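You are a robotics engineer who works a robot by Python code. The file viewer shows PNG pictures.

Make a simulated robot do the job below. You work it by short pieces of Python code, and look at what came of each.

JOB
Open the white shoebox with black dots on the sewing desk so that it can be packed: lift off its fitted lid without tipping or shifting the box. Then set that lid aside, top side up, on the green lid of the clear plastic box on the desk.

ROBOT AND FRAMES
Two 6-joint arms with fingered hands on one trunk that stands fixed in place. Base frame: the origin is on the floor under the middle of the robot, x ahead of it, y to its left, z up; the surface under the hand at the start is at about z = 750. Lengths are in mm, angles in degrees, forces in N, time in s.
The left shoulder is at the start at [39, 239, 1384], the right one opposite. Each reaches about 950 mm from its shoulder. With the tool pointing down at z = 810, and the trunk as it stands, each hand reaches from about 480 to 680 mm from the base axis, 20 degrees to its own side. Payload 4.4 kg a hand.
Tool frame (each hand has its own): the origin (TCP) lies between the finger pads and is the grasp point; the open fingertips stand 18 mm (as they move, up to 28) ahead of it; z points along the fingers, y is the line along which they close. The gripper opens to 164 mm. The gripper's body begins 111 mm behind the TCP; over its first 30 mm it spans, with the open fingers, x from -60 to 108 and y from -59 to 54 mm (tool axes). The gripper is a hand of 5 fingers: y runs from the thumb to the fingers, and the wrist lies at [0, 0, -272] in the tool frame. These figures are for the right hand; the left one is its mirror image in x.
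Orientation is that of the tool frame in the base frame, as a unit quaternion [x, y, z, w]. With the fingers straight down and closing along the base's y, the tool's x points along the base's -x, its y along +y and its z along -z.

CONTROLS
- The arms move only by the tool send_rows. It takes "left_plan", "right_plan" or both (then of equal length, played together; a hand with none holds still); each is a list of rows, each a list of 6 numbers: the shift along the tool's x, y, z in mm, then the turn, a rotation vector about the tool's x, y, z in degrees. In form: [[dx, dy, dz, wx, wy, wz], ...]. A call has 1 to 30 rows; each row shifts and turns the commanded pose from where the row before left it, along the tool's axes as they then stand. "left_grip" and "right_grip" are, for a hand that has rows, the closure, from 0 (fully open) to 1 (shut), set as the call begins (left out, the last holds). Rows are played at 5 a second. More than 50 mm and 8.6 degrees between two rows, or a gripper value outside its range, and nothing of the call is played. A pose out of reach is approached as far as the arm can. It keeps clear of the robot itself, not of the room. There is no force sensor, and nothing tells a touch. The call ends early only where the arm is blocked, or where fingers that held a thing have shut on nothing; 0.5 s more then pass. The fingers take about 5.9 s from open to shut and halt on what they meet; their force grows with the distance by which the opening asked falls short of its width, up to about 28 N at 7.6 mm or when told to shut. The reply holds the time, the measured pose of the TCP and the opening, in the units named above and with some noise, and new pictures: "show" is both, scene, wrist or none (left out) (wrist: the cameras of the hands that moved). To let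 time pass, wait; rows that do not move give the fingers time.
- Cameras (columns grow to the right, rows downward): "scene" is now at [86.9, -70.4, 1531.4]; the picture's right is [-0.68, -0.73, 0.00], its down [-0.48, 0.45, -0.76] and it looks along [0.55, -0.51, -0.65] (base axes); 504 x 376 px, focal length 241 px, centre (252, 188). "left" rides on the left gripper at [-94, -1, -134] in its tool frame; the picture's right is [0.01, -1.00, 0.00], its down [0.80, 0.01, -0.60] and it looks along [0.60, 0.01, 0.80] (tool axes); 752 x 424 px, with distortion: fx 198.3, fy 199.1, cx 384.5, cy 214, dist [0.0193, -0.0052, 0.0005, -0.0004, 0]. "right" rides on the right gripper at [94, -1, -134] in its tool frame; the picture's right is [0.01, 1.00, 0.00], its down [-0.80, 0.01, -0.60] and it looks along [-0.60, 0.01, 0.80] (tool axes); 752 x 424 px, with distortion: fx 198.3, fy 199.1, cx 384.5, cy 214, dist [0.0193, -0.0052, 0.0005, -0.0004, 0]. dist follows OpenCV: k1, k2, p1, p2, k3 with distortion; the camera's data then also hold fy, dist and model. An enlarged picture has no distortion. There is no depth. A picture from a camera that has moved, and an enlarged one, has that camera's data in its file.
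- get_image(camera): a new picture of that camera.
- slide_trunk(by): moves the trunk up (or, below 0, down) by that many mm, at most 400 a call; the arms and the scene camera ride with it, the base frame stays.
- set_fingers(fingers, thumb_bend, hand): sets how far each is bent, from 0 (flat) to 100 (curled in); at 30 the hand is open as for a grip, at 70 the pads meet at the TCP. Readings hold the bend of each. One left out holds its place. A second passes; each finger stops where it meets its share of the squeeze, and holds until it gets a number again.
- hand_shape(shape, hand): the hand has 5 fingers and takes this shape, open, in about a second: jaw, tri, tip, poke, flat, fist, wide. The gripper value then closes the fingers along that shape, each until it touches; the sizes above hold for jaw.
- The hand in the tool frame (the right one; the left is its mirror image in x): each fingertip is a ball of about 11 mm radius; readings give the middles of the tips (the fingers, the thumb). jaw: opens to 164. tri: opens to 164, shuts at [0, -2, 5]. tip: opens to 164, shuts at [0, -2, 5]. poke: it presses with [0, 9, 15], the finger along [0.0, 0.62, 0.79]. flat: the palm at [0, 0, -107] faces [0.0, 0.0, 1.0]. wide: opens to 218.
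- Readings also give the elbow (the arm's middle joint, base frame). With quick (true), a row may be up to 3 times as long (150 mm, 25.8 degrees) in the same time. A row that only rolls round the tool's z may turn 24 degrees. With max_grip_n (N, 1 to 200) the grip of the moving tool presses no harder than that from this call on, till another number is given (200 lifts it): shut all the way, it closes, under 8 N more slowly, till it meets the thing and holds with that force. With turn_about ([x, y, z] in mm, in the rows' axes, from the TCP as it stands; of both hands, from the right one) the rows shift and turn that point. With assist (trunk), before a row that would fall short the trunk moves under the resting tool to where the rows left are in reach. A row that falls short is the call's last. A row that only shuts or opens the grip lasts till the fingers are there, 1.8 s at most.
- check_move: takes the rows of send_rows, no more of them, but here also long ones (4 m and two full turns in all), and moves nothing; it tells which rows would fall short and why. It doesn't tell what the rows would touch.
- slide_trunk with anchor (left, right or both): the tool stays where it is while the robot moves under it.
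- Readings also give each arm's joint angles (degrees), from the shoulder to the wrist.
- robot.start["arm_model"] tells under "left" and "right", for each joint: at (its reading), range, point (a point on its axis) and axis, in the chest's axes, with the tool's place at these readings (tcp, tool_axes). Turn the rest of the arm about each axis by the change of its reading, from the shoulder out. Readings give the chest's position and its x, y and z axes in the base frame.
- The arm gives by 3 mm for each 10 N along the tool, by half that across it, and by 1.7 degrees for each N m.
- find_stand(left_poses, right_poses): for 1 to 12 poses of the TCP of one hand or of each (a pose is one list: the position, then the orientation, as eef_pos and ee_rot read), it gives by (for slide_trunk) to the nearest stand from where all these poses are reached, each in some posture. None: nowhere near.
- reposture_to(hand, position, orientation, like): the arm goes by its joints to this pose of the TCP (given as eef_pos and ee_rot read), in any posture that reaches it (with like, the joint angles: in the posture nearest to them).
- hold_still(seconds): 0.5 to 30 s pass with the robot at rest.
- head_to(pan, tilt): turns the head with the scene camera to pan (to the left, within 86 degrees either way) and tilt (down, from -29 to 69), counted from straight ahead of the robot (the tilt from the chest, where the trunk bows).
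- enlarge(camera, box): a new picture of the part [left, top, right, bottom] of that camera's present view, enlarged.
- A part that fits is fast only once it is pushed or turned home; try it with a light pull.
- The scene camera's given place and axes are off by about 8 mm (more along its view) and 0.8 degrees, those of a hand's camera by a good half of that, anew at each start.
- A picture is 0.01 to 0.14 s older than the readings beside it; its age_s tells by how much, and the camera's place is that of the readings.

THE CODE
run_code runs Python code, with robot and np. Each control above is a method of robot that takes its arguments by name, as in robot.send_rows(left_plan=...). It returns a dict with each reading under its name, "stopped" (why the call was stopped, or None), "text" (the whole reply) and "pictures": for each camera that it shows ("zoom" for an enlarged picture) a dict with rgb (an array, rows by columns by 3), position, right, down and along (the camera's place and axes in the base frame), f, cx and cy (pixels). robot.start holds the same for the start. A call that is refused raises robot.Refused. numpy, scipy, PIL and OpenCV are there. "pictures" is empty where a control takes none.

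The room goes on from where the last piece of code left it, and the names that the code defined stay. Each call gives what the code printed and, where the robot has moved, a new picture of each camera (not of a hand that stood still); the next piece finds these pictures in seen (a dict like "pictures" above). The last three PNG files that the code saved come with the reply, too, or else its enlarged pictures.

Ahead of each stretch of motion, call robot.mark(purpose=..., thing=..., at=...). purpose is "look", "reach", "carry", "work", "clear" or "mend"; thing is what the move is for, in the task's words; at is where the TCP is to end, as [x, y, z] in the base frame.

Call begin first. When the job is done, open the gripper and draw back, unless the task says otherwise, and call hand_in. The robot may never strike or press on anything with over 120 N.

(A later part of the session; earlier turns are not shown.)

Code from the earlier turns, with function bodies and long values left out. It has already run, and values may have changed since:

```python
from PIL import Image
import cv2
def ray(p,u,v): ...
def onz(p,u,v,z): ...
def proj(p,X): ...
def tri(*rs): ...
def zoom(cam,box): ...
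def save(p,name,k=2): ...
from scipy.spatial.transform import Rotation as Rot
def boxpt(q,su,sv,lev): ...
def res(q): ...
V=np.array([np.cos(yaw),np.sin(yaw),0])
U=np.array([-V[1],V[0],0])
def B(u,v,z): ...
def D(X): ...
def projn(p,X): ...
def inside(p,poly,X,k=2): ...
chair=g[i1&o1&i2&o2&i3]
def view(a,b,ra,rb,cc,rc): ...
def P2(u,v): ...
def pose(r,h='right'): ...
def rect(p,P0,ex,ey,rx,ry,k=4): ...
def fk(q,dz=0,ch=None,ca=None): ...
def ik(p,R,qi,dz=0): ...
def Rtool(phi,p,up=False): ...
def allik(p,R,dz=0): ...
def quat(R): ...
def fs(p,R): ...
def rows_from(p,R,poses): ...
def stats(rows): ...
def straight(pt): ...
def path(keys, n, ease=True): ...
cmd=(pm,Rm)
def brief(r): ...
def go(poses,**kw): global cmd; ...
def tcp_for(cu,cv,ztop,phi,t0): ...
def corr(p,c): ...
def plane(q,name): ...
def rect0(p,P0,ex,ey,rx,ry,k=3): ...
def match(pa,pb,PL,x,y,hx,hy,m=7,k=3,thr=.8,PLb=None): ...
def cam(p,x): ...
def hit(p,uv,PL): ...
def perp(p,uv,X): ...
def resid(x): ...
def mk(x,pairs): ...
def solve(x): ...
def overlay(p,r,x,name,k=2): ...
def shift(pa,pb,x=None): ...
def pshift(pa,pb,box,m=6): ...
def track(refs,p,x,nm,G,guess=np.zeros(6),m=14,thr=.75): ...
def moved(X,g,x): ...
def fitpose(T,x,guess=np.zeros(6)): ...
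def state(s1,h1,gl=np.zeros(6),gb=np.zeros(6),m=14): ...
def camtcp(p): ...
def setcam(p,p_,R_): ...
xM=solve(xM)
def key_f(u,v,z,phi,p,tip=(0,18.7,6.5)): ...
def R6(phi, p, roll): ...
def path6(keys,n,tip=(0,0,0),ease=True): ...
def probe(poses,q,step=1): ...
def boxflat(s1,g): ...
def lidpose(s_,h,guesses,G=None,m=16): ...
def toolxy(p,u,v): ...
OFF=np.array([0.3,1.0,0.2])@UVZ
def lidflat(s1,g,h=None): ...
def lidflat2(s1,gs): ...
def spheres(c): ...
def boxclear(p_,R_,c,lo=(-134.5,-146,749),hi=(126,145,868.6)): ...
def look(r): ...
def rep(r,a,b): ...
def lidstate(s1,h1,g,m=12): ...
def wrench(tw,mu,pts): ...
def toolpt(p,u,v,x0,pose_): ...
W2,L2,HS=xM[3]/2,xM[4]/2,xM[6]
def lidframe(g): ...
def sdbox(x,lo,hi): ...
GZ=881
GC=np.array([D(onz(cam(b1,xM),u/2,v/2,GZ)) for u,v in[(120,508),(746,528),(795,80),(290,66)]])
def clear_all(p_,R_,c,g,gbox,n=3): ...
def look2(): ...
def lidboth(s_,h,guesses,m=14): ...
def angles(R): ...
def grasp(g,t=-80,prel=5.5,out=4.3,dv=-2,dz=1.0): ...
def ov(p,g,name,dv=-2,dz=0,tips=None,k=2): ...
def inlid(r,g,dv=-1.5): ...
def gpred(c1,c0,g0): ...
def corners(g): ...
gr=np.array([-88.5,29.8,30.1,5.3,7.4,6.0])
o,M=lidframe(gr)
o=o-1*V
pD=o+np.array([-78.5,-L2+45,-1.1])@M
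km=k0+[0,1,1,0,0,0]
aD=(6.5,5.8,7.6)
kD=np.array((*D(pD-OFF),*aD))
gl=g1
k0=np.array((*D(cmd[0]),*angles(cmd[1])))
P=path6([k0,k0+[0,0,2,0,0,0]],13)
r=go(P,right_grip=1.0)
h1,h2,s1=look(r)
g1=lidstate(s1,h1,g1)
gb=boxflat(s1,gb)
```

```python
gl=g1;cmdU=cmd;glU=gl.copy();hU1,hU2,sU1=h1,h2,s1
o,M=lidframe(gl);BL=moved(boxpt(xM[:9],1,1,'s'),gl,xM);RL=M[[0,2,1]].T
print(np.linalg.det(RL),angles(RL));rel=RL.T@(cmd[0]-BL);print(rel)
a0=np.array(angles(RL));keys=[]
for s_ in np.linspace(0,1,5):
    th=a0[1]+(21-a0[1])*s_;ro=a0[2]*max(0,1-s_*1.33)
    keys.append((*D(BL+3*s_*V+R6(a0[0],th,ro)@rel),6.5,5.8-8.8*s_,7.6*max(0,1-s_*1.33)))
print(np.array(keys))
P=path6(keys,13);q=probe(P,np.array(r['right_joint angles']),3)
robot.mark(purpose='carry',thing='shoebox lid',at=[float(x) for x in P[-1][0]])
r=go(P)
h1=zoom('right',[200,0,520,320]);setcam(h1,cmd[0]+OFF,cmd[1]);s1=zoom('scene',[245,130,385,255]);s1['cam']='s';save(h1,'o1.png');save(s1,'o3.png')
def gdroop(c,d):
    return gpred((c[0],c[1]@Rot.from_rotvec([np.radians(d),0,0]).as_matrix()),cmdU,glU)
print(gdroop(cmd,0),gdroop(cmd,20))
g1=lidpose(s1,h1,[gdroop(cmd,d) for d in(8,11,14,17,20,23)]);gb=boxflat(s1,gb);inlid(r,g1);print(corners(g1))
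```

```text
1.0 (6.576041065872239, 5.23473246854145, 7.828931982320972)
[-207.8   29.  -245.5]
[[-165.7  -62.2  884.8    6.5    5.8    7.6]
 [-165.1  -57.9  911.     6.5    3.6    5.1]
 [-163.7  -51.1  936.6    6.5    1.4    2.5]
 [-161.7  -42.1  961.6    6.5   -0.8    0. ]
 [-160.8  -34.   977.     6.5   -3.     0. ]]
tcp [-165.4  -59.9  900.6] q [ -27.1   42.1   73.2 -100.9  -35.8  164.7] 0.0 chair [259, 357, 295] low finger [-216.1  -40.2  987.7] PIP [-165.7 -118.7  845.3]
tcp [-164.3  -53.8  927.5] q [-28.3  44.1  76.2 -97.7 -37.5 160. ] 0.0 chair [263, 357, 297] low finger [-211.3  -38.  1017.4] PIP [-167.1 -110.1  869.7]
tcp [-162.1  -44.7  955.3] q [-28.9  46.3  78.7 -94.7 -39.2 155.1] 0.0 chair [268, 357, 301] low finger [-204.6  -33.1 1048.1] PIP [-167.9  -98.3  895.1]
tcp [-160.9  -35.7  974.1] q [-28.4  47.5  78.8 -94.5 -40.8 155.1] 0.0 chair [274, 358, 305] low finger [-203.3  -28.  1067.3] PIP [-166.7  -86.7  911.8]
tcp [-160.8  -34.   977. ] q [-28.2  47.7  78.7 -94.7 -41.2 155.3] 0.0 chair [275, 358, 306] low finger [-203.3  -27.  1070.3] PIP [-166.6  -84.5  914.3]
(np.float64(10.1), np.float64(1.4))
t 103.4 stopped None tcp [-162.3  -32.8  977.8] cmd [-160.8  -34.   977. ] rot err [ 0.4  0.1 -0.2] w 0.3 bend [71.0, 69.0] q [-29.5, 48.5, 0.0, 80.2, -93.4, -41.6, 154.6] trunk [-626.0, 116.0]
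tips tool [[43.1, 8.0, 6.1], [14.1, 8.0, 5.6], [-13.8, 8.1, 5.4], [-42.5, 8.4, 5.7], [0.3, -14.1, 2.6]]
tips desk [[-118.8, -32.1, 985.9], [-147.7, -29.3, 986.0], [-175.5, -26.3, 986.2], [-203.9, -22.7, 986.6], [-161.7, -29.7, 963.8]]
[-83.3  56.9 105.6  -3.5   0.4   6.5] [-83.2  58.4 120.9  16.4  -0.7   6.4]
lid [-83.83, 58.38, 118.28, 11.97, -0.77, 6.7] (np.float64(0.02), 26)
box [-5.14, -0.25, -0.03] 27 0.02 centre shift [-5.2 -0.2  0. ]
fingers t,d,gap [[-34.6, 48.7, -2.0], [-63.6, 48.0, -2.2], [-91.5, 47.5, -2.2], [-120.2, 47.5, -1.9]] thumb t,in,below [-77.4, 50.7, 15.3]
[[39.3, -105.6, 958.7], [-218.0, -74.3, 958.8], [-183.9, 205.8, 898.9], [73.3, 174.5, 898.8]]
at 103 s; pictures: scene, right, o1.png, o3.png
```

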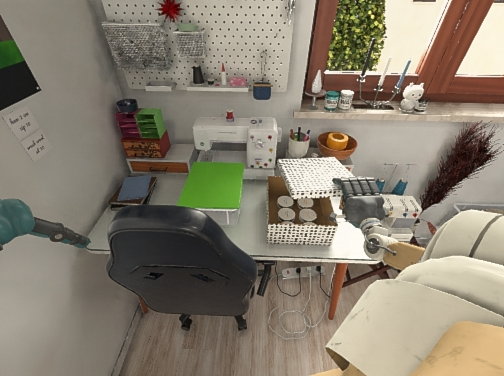

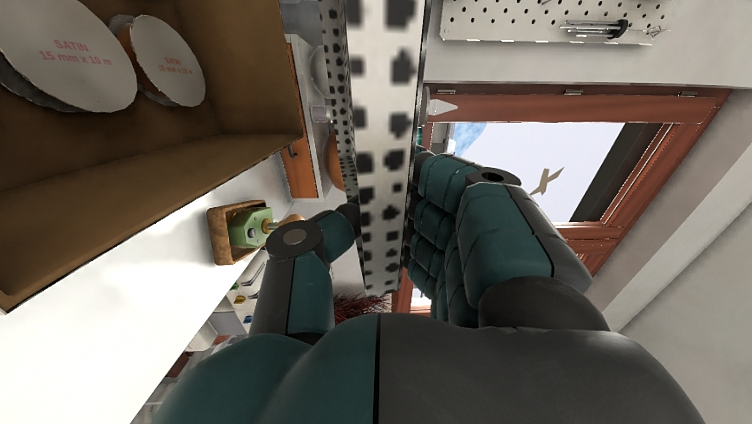

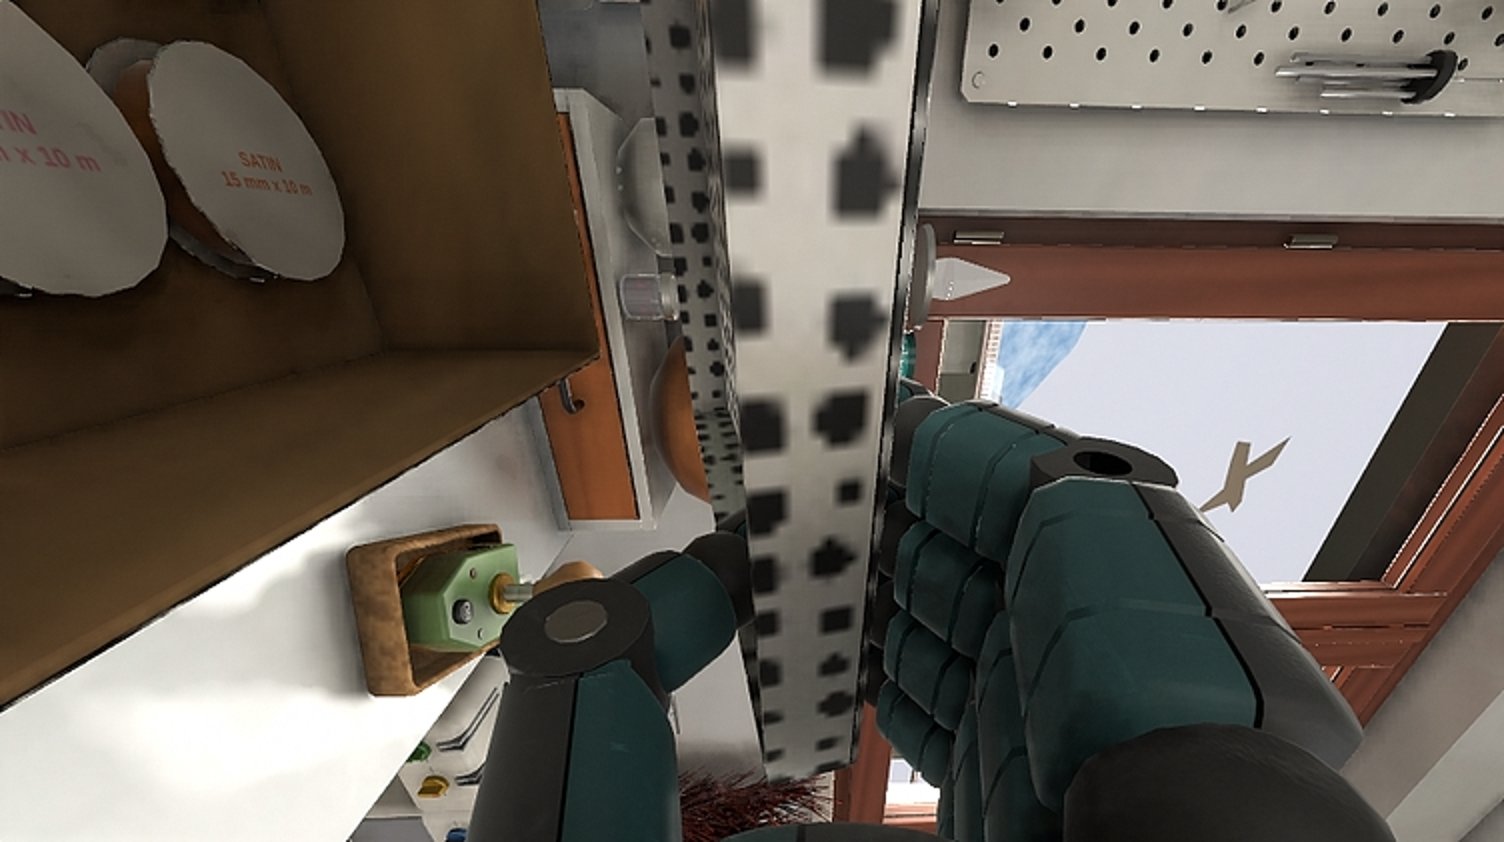

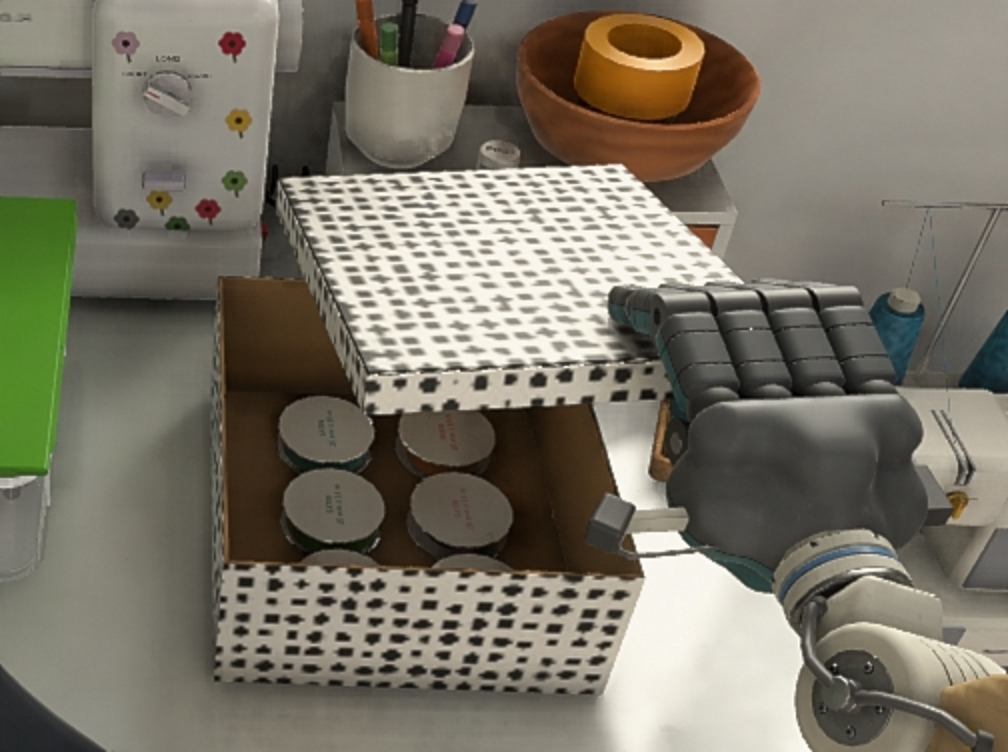

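```python
gl=g1;cmdV=cmd;glV=gl.copy();hV1,sV1=h1,s1
print(corners(gl))
for zz in(900,940,980,1020):
    c_=chair[np.abs(chair[:,2]-zz)<15]
    print(zz,[(u0,round(float(c_[np.abs(c_[:,0]-u0)<12][:,1].max())) if (np.abs(c_[:,0]-u0)<12).any() else None) for u0 in range(140,420,20)])
k0=(*D(cmd[0]),*angles(cmd[1]))
keys=[k0,(-90,-38,988,9,-3,0),(40,-32,993,17,-3,0),(150,-20,992,24,-3,0),(196,-4,985,26.5,-3,0),(207,8,975,27,-3,0)]
P=path6(keys,22)
for p_ in P:
    g=gpred(p_,cmdV,glV);c_=corners(g);print(D(p_[0]),'BR',c_[2],'BL',c_[3],clear_all(*p_,1,glV+[0,0,900,0,0,0],gb,2))
q=probe(P,np.array(r['right_joint angles']),3)
sc=robot.get_image(camera='scene')['pictures']['scene'];sc['cam']='s'
z=zoom('scene',[170,105,300,225]);z['cam']='s';zG=z
gp=gpred(P[-1],cmdV,glV);ov(z,gp,'o1.png')
print(stats(rows_from(*cmd,P)))
```

```text
[[39.3, -105.6, 958.7], [-218.0, -74.3, 958.8], [-183.9, 205.8, 898.9], [73.3, 174.5, 898.8]]
900 [(140, None), (160, -312), (180, -296), (200, -272), (220, -264), (240, -240), (260, -216), (280, -200), (300, -200), (320, -208), (340, -224), (360, -240), (380, -248), (400, -248)]
940 [(140, None), (160, None), (180, -320), (200, -296), (220, -288), (240, -256), (260, -240), (280, -208), (300, -224), (320, -224), (340, -232), (360, -240), (380, -240), (400, -248)]
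980 [(140, None), (160, -384), (180, None), (200, -328), (220, -312), (240, -280), (260, -264), (280, -240), (300, -232), (320, -240), (340, -240), (360, -248), (380, -256), (400, -256)]
1020 [(140, None), (160, -384), (180, -368), (200, -352), (220, -336), (240, -304), (260, -288), (280, -264), (300, -248), (320, -240), (340, -248), (360, -248), (380, -248), (400, -256)]
[-154.1  -34.6  978.3] BR [-176.5, 205.2, 900.2] BL [80.7, 173.1, 900.1] [('tPIP-box', 31.7), ('tprox-box', 44.3)]
[-144.4  -35.4  980.2] BR [-165.6, 204.5, 902.1] BL [91.4, 171.2, 902.0] [('tPIP-box', 29.7), ('tprox-box', 42.6)]
[-132.   -36.4  982.5] BR [-151.6, 203.7, 904.4] BL [105.2, 168.6, 904.3] [('tPIP-box', 29.6), ('tprox-box', 42.4)]
[-117.3  -37.3  985. ] BR [-134.6, 203.0, 906.8] BL [121.8, 165.5, 906.8] [('tPIP-box', 31.9), ('tprox-box', 44.4)]
[-100.4  -37.9  987.1] BR [-114.9, 202.6, 909.0] BL [141.0, 162.1, 908.9] [('tPIP-box', 34.0), ('tprox-box', 46.5)]
[-81.7 -38.  988.5] BR [-92.8, 202.7, 910.4] BL [162.5, 158.5, 910.3] [('tPIP-box', 35.5), ('tprox-box', 47.9)]
[-61.5 -37.6 989.8] BR [-68.1, 203.2, 911.6] BL [186.3, 154.4, 911.5] [('tPIP-box', 36.7), ('tprox-box', 49.1)]
[-40.  -36.8 990.9] BR [-41.3, 204.1, 912.8] BL [212.0, 149.5, 912.7] [('tPIP-box', 37.8), ('tprox-box', 50.3)]
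[-17.6 -35.7 991.9] BR [-12.8, 205.2, 913.7] BL [239.0, 144.2, 913.6] [('tPIP-box', 38.8), ('tprox-box', 51.2)]
[  5.4 -34.3 992.6] BR [16.6, 206.4, 914.4] BL [266.8, 138.6, 914.4] [('tPIP-box', 39.5), ('tprox-box', 52.0)]
[ 28.6 -32.8 993. ] BR [46.4, 207.5, 914.8] BL [294.5, 133.1, 914.7] [('tPIP-box', 39.9), ('tprox-box', 52.3)]
[ 51.9 -31.2 993. ] BR [75.8, 208.6, 914.9] BL [321.9, 127.7, 914.8] [('tPIP-box', 39.9), ('tprox-box', 52.4)]
[ 74.9 -29.4 992.9] BR [105.0, 209.6, 914.8] BL [349.0, 122.4, 914.7] [('tPIP-box', 39.8), ('tprox-box', 52.3)]
[ 97.4 -27.3 992.7] BR [133.6, 210.9, 914.6] BL [375.3, 117.4, 914.5] [('tPIP-box', 39.7), ('tprox-box', 52.1)]
[118.8 -24.8 992.5] BR [160.7, 212.5, 914.4] BL [400.1, 113.2, 914.3] [('tPIP-box', 39.4), ('tprox-box', 51.9)]
[138.7 -21.9 992.2] BR [185.7, 214.4, 914.1] BL [422.9, 110.0, 914.0] [('tPIP-box', 39.2), ('tprox-box', 51.6)]
[157.  -18.6 991.7] BR [208.4, 216.8, 913.6] BL [443.6, 108.0, 913.5] [('tPIP-box', 42.0), ('tprox-box', 51.6)]
[174.2 -13.8 989.9] BR [229.6, 220.7, 911.8] BL [462.9, 107.9, 911.7] [('tPIP-box', 47.5), ('tprox-box', 53.3)]
[188.2  -8.3 987.3] BR [246.5, 225.5, 909.2] BL [478.3, 109.7, 909.1] [('tPIP-green', 48.8), ('tPIP-box', 53.5)]
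[197.6  -2.8 984.3] BR [257.9, 230.5, 906.1] BL [488.8, 112.8, 906.1] [('tPIP-green', 39.6), ('palm-box', 51.5)]
[203.5   3.2 979.3] BR [264.9, 236.2, 901.2] BL [495.2, 117.4, 901.1] [('tPIP-green', 32.1), ('palm-box', 46.6)]
[207.   8. 975.] BR [269.0, 240.9, 896.9] BL [499.0, 121.5, 896.8] [('tPIP-green', 26.9), ('tDIP-green', 41.7)]
tcp [-132.   -36.4  982.5] q [-27.6  46.7  82.3 -92.1 -40.4 150. ] 0.0 chair [253, 335, 283] low finger [-174.4  -28.8 1075.8] PIP [-138.5  -86.8  919.8]
tcp [-81.7 -38.  988.5] q [-25.4  44.4  86.4 -89.8 -38.4 142.6] 0.0 chair [218, 296, 246] low finger [-123.8  -28.9 1081.8] PIP [-90.  -88.1 925.8]
tcp [-17.6 -35.7 991.9] q [-21.2  41.   88.3 -90.5 -34.3 137.2] 0.0 chair [178, 253, 205] low finger [ -59.   -23.8 1085.1] PIP [-29.2 -85.1 929.1]
tcp [ 51.9 -31.2 993. ] q [-15.8  36.9  88.  -93.2 -29.  133.7] 0.0 chair [144, 210, 166] low finger [  11.5  -16.1 1086.2] PIP [ 36.4 -79.6 930.2]
tcp [118.8 -24.8 992.5] q [ -9.7  32.9  85.6 -97.5 -23.9 132.7] 0.0 chair [114, 169, 136] low finger [  79.7   -6.7 1085.8] PIP [ 99.7 -71.9 929.8]
tcp [174.2 -13.8 989.9] q [  -3.6   29.7   81.1 -103.9  -20.2  135.3] 0.0 chair [83, 140, 118] low finger [ 136.3    6.5 1083.2] PIP [152.5 -59.7 927.2]
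tcp [203.5   3.2 979.3] q [   1.8   28.    73.9 -114.9  -19.3  144.7] 0.0 chair [74, 130, 106] low finger [ 166.1   24.5 1072.6] PIP [180.6 -42.1 916.6]
tcp [207.   8. 975.] q [   3.    27.8   71.7 -118.4  -19.5  148. ] 0.0 chair [72, 129, 105] low finger [ 169.7   29.4 1068.2] PIP [183.9 -37.3 912.3]
(np.float64(23.3), np.float64(1.5))
at 103 s; pictures: o1.png
```

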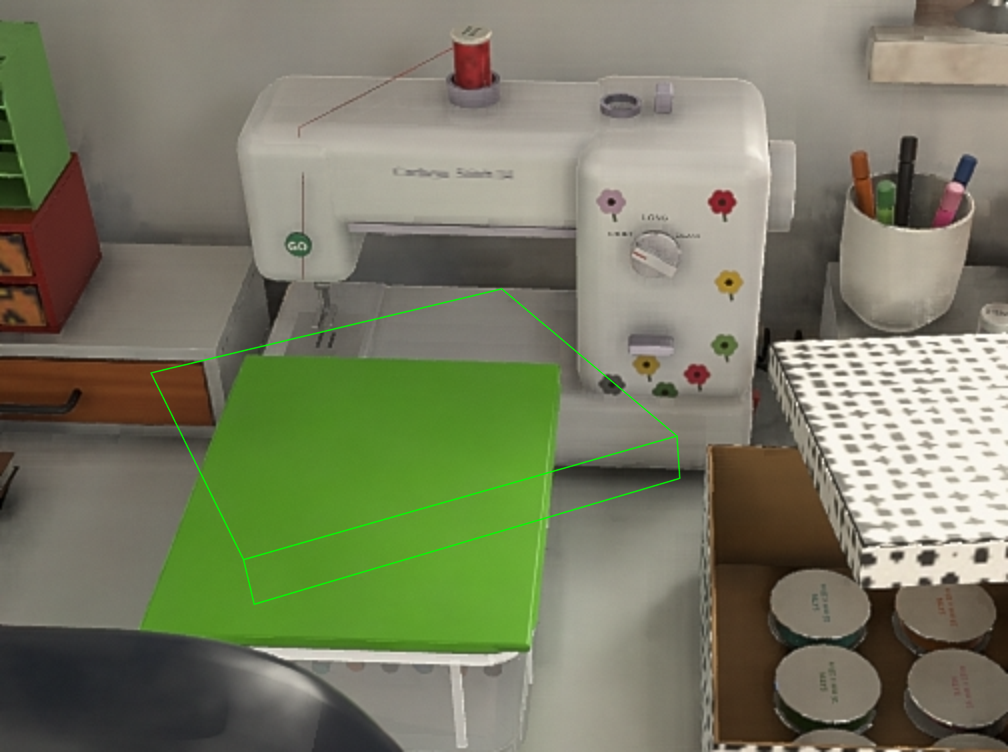

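```python
keys=[k0,(-90,-40,988,9,-3,0),(40,-39,993,17,-3,0),(150,-28,992,24,-3,0),(196,-10,985,26.5,-3,0),(207,6,973,27,-3,0)]
P=path6(keys,21)
robot.mark(purpose='carry',thing='shoebox lid',at=[float(x) for x in B(203,-2,920)])
r=go(P)
h1=zoom('right',[200,0,520,320]);setcam(h1,cmd[0]+OFF,cmd[1]);s1=zoom('scene',[165,115,295,245]);s1['cam']='s';save(h1,'o1.png');save(s1,'o3.png')
gp=gpred(cmd,cmdV,glV);print(gp)
g1=lidpose(s1,h1,[gp]);inlid(r,g1);print(corners(g1))
```

```text
(np.float64(24.7), np.float64(1.6))
t 108.7 stopped None tcp [207.5   7.8 973.4] cmd [207.   6. 973.] rot err [ 0.1 -0.1 -0.2] w 0.0 bend [71.0, 69.0] q [1.7, 27.9, 0.0, 73.9, -115.7, -19.5, 145.0] trunk [-626.0, 116.0]
tips tool [[42.6, 8.0, 7.1], [13.7, 8.3, 6.9], [-13.9, 8.0, 7.1], [-43.2, 8.2, 7.2], [0.3, -14.1, 2.6]]
tips desk [[248.5, -5.5, 981.6], [222.6, 7.4, 982.0], [198.1, 20.1, 981.8], [172.0, 33.4, 982.1], [209.2, 10.7, 959.5]]
[261.5  76.5 114.3  11.7  -2.9  27.1]
lid [261.98, 76.13, 115.25, 11.9, -3.02, 26.87] (np.float64(0.01), 26)
fingers t,d,gap [[-36.0, 49.9, -2.6], [-64.9, 49.5, -2.5], [-92.5, 49.7, -2.8], [-121.8, 49.7, -2.6]] thumb t,in,below [-78.2, 51.2, 14.4]
[[369.7, -130.8, 955.5], [139.1, -12.4, 956.0], [267.9, 238.4, 895.3], [498.4, 120.0, 894.8]]
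at 109 s; pictures: scene, right, o1.png, o3.png
```

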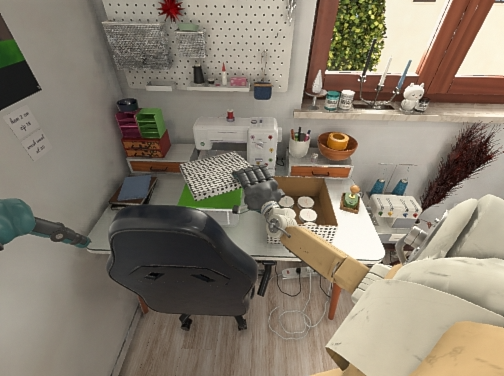

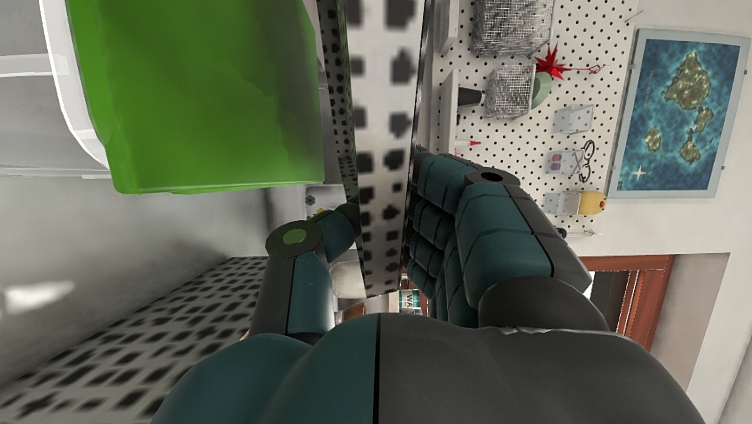

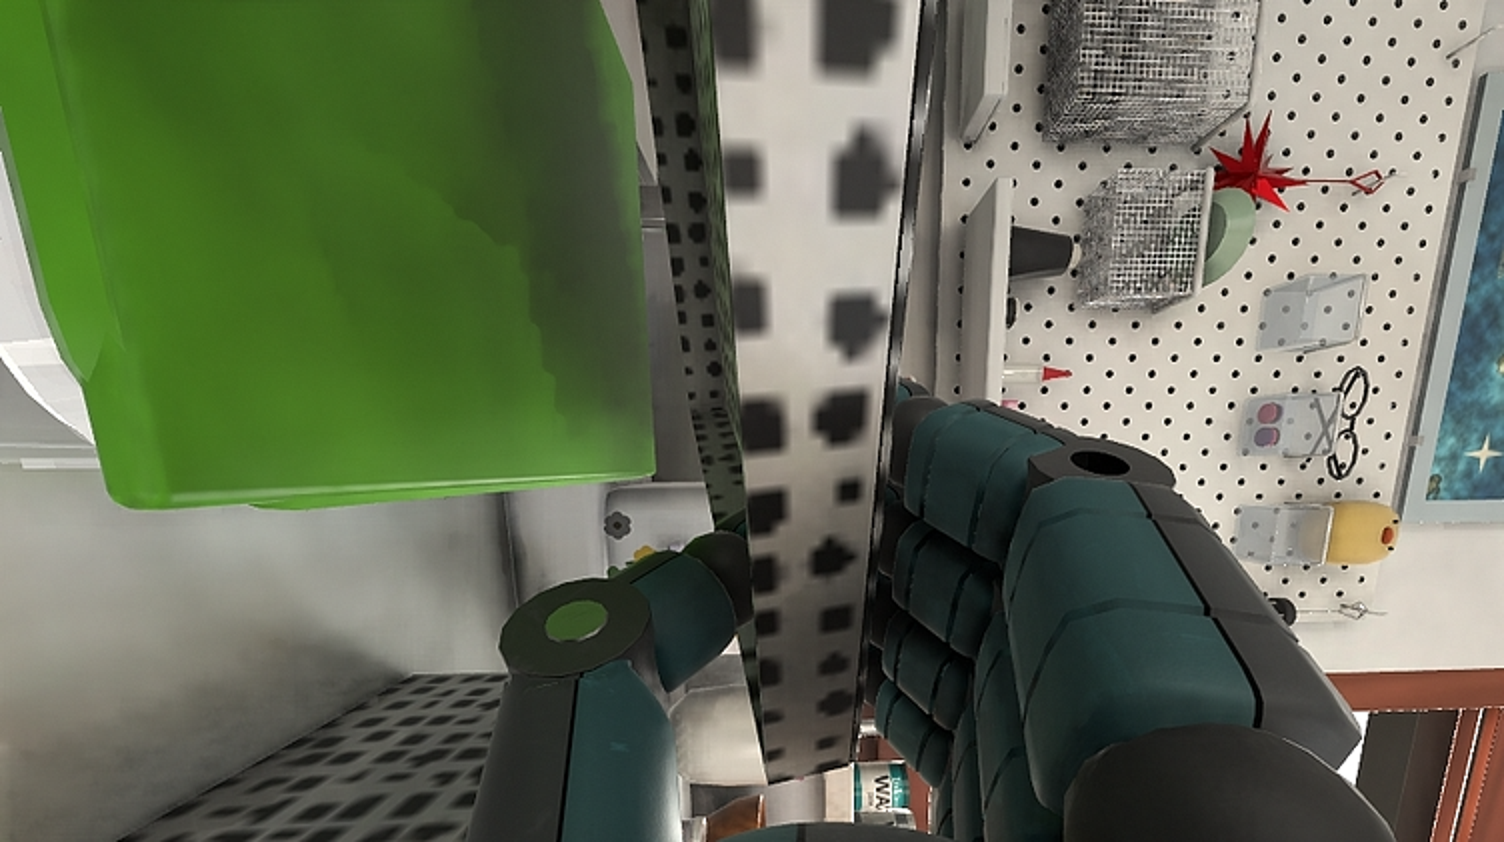

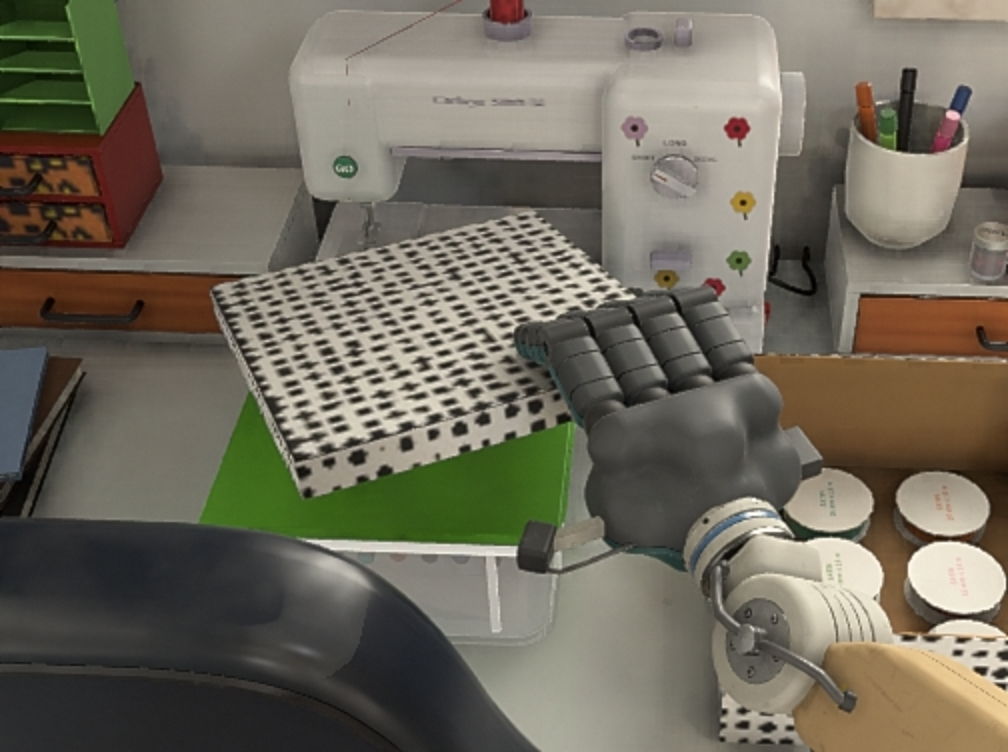

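```python
gl=g1;cmdW=cmd;glW=gl.copy();hW1,sW1=h1,s1
ch=cam(h1,xM);cs=cam(zG,xM)
def T2(a,b):
    X=tri(a,b);return X if not isinstance(X,tuple) else X[0]
print('FR',D(T2(ray(ch,145/2,497/2),ray(cs,527/2,641/2))),'BR',D(T2(ray(ch,654/2,471/2),ray(cs,558/2,365/2))))
for px,zz in[((145,497),881),((400,486),881),((654,471),881),((125,508),872),((290,509),872),((290,509),866),((500,492),872)]:print(px,D(onz(ch,px[0]/2,px[1]/2,zz)))
def hand(c):
    h=(164*(1-c)+25.5)/2;yt=-h-1.6;yf=h-1.6
    ip=lambda a:np.interp(-yt,[14,23.5,46.5,96],a)
    tip=np.array([0,yt,3]);dip=np.array([0,ip([-29,-37,-55.5,-94]),ip([-15,-16,-16.5,-19])]);pip=np.array([0,ip([-56,-61,-71,-86]),ip([-49,-52,-57.5,-62])]);base=np.array([0,-46,-108])
    S=[(tip,14.2,'thumb'),(dip,14,'tDIP'),((dip+pip)/2,15,'tmid'),(pip,20,'tPIP'),(pip*.6+base*.4,20,'tprox'),(base,20,'tbase')]
    S+=[([x,yf,7],11.3,'f') for x in(43,14,-14,-43)]+[([97,0,-134],22,'cam'),([-80,0,-134],20,'block')]+[([x,-49,z],10,'palm') for x in(-54,-27,0,27,54) for z in(-121,-140,-163)]
    return S
def clr(p_,R_,c,g=None,n=4):
    out={}
    for X,rad,nm in hand(c):
        w=p_+OFF+R_@np.array(X,float);d=D(w)
        L=[('box',sdbox(d,(-135,-140,749),(116,142,866))),('green',sdbox(d,(222.5,-82,749),(465,215,GZ))),('chair',np.linalg.norm(chair-d,axis=1).min())]
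        if g is not None:
            o,M=lidframe(g);x=M@(w-o);L+=[('top',sdbox(x,(-W2,-L2,-2.2),(W2,L2,0))),('fskirt',sdbox(x,(-W2,-L2,-HS),(W2,-L2+2.2,0))),('rskirt',sdbox(x,(-W2,-L2,-HS),(-W2+2.2,L2,0)))]
        for k,dd in L:out[nm+'-'+k]=min(out.get(nm+'-'+k,1e9),round(float(dd-rad),1))
    return sorted(out.items(),key=lambda t:t[1])[:n]
o,M=lidframe(gl);RL=M[[0,2,1]].T;aL=np.array(angles(RL));FM=moved(boxpt(xM[:9],0,1,'s'),gl,xM);rel=RL.T@(cmd[0]-FM);print(aL,D(FM),rel)
FM2=FM.copy();FM2[2]=881;FM2=FM2+0*U+2*V
def gof(th):return gpred((FM2-OFF,R6(aL[0],th,0)),(FM-OFF,RL),glW)
keys=[(*D(cmd[0]),*angles(cmd[1]))]+[(*D(FM2+R6(aL[0],th,0)@rel),27,p,0) for th,p in[(12,-1),(8,2),(5,4),(2.4,6)]]
print(np.array(keys));P=path6(keys,11);q=probe(P,np.array(r['right_joint angles']),4)
print(clr(*P[-1],1,gof(2.4),8));gF=gof(0);print(corners(gF),D(lidframe(gF)[0]))
```

```text
FR [228.4 -77.  877.3] BR [230.5 227.7 868.9]
(145, 497) [229.6 -83.  881. ]
(400, 486) [229.6 -37.6 881. ]
(654, 471) [232.  179.6 881. ]
(125, 508) [228.  -77.7 872. ]
(290, 509) [226.  -53.4 872. ]
(290, 509) [225.6 -46.7 866. ]
(500, 492) [226.1  18.6 872. ]
[27.2 12.2 -0.1] [383.1 179.2 895. ] [ -77.7   26.7 -245.7]
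[[207.    6.  973.   27.   -3.    0. ]
 [206.8   7.8 958.2  27.   -1.    0. ]
 [204.6   3.5 941.6  27.    2.    0. ]
 [203.3   1.  929.   27.    4.    0. ]
 [202.5  -0.7 918.   27.    6.    0. ]]
tcp [206.6   7.5 955. ] q [   3.3   27.3   70.  -118.1  -18.1  147.6] 0.0 chair [67, 126, 101] low finger [ 171.2   32.6 1048.1] PIP [182.4 -40.2 894.6]
tcp [203.4   1.1 929.5] q [   2.4   26.9   70.3 -110.4  -15.   140. ] 0.0 chair [59, 124, 95] low finger [ 171.1   32.5 1021.8] PIP [177.1 -50.6 873.3]
tcp [202.5  -0.7 918. ] q [   2.4   26.8   70.2 -105.6  -13.6  135.4] 0.0 chair [57, 123, 94] low finger [ 171.7   33.7 1009.7] PIP [175.2 -54.2 863.9]
[('f-top', -2.1), ('thumb-top', -0.4), ('f-rskirt', -0.0), ('tmid-fskirt', 0.3), ('palm-box', 6.1), ('tPIP-fskirt', 7.5), ('tDIP-fskirt', 10.7), ('tDIP-top', 13.6)]
[[366.7, -134.5, 881.0], [136.2, -16.2, 881.0], [267.8, 240.4, 881.0], [498.4, 122.1, 881.0]] [317.3  52.9 909.4]
at 109 s; pictures: none, as the robot has not moved
```

```python
hz=zoom('right',[60,0,420,300]);setcam(hz,cmd[0]+OFF,cmd[1])
def ov2(p,g,name,k=2):
    ov(p,g,name,dv=0);im=np.array(Image.open(name));c=cam(p,xM)
    def L(a,b,col):
        pts=[proj(c,X)*k for X in np.linspace(a,b,40) if (X-c['position'])@c['along']>20]
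        if len(pts)>1:cv2.polylines(im,[np.round(np.array(pts)*8).astype(np.int32)],False,col,1,cv2.LINE_AA,3)
    for i in range(4):L(B(*GC[i]),B(*GC[(i+1)%4]),(255,0,255))
    C=corners(g)
    for i in range(4):L(B(*C[i]),B(*C[(i+1)%4]),(255,255,0))
    L(B(115,-139,749),B(116,141,749),(255,0,0));L(B(116,141,865),B(116,141,749),(255,0,0))
    Image.fromarray(im).save(name)
ov2(hz,gl,'o1.png');ov2(zG,gl,'o2.png')
l=zoom('left',[520,100,752,330]);save(l,'o3.png')
```

```text
at 109 s; pictures: o1.png, o2.png, o3.png
```

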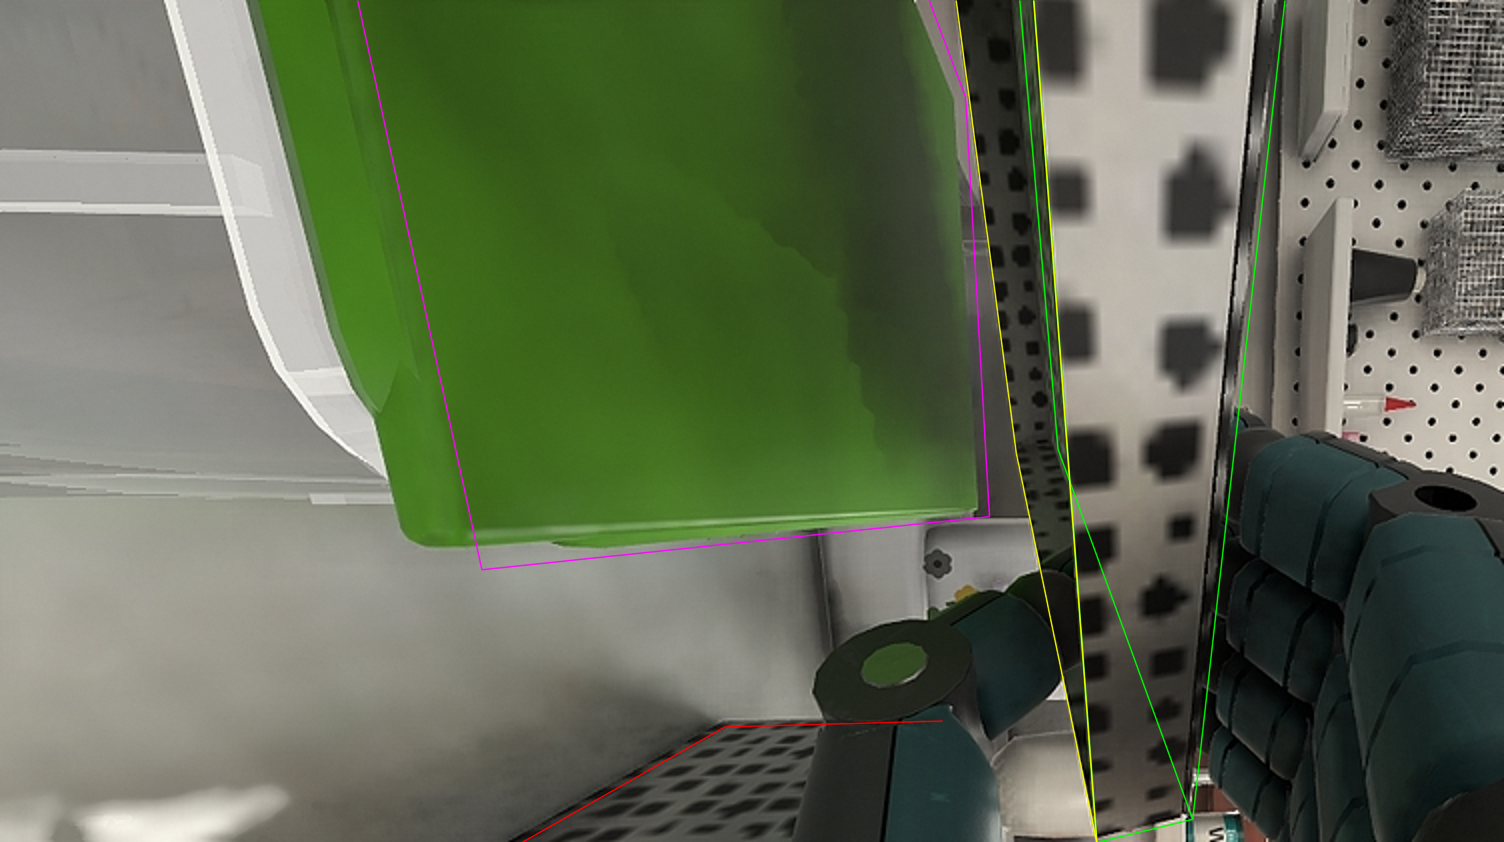

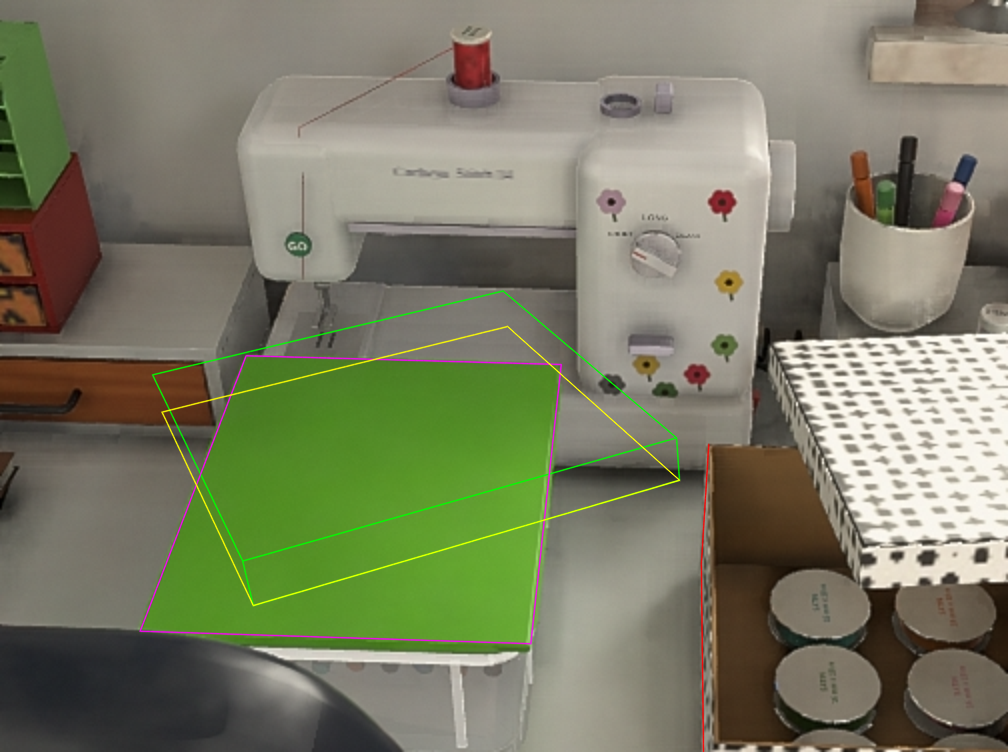

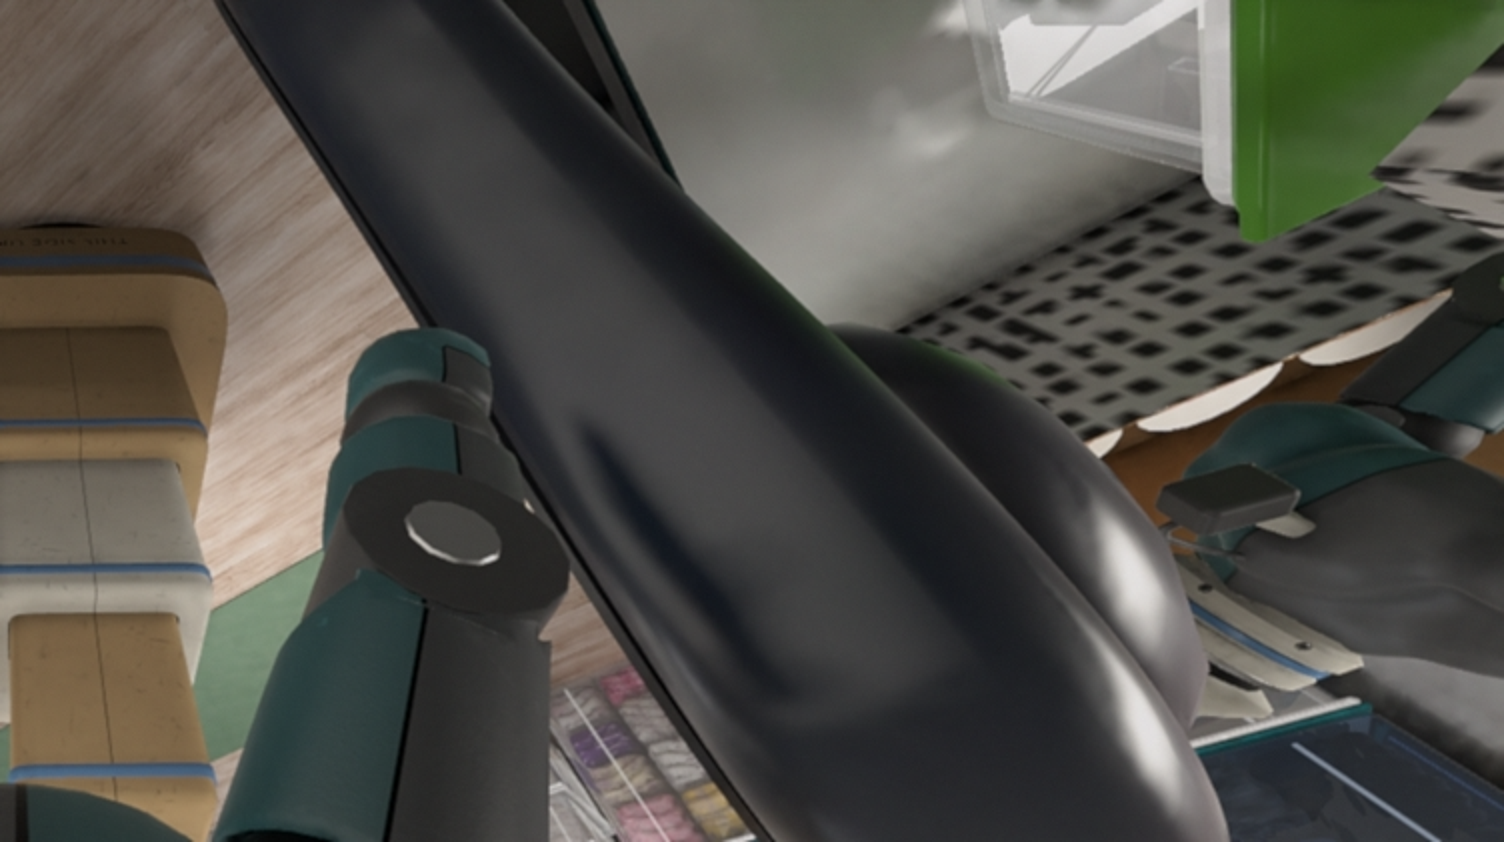

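```python
GZ=875
cs=cam(zG,xM);GC=np.array([D(onz(cs,*proj(cs,B(*c_)),GZ)) for c_ in GC]);print(GC)
FM2=FM.copy();FM2[2]=GZ;FM2=FM2+1.5*U+6*V
keys=[(*D(cmd[0]),*angles(cmd[1]))]+[(*D(FM2+R6(aL[0],th,0)@rel),27,p,0) for th,p in[(13,-1.5),(10,1),(7,3.5),(4,6)]]
print(np.array(keys));P=path6(keys,10)
print(clr(*P[-1],1,gof(4),8));gF=gof(0);print(corners(gF),D(lidframe(gF)[0]))
robot.mark(purpose='carry',thing='shoebox lid',at=[float(x) for x in P[-1][0]])
r=go(P)
h1=zoom('right',[200,0,520,320]);setcam(h1,cmd[0]+OFF,cmd[1]);s1=zoom('scene',[165,115,295,245]);s1['cam']='s';save(h1,'o1.png');l=zoom('left',[520,100,752,330]);save(l,'o2.png');save(s1,'o3.png')
g1=lidpose(s1,h1,[gof(4)]);inlid(r,g1);print(corners(g1))
```

```text
[[463.4 -74.2 875. ]
 [225.5 -73.5 875. ]
 [226.4 220.  875. ]
 [464.6 219.4 875. ]]
[[207.    6.  973.   27.   -3.    0. ]
 [209.   13.  956.3  27.   -1.5   0. ]
 [207.2   9.5 943.9  27.    1.    0. ]
 [205.7   6.6 931.4  27.    3.5   0. ]
 [204.5   4.3 918.8  27.    6.    0. ]]
[('f-top', -1.9), ('thumb-top', -0.5), ('f-rskirt', 0.2), ('tmid-fskirt', 1.7), ('palm-box', 6.9), ('tPIP-fskirt', 8.4), ('tDIP-fskirt', 11.6), ('tDIP-top', 14.0)]
[[368.2, -130.5, 875.0], [137.7, -12.2, 875.0], [269.3, 244.4, 875.0], [499.9, 126.1, 875.0]] [318.8  56.9 903.4]
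(np.float64(7.6), np.float64(1.6))
t 111.7 stopped None tcp [203.3   4.3 920.6] cmd [204.5   4.3 918.8] rot err [-0.5  0.   0.1] w 0.0 bend [71.0, 69.0] q [1.9, 27.3, 0.0, 71.5, -104.0, -13.8, 134.1] trunk [-626.0, 116.0]
tips tool [[43.5, 7.9, 5.8], [14.4, 8.0, 5.9], [-14.1, 8.2, 6.3], [-42.7, 8.3, 6.1], [0.4, -14.5, 3.6]]
tips desk [[245.1, -9.6, 928.0], [219.2, 3.7, 928.0], [194.0, 17.0, 928.1], [168.4, 29.8, 928.2], [204.7, 6.1, 905.8]]
lid [257.61, 71.8, 53.82, 4.16, -0.94, 27.06] (np.float64(0.01), 26)
fingers t,d,gap [[-34.7, 53.2, -3.2], [-63.8, 53.1, -3.1], [-92.3, 53.4, -2.9], [-120.9, 53.1, -2.7]] thumb t,in,below [-77.8, 50.1, 14.2]
[[367.0, -131.9, 893.9], [136.7, -13.2, 893.6], [268.5, 242.5, 872.3], [498.9, 123.8, 872.7]]
at 112 s; pictures: scene, right, o1.png, o2.png, o3.png
```

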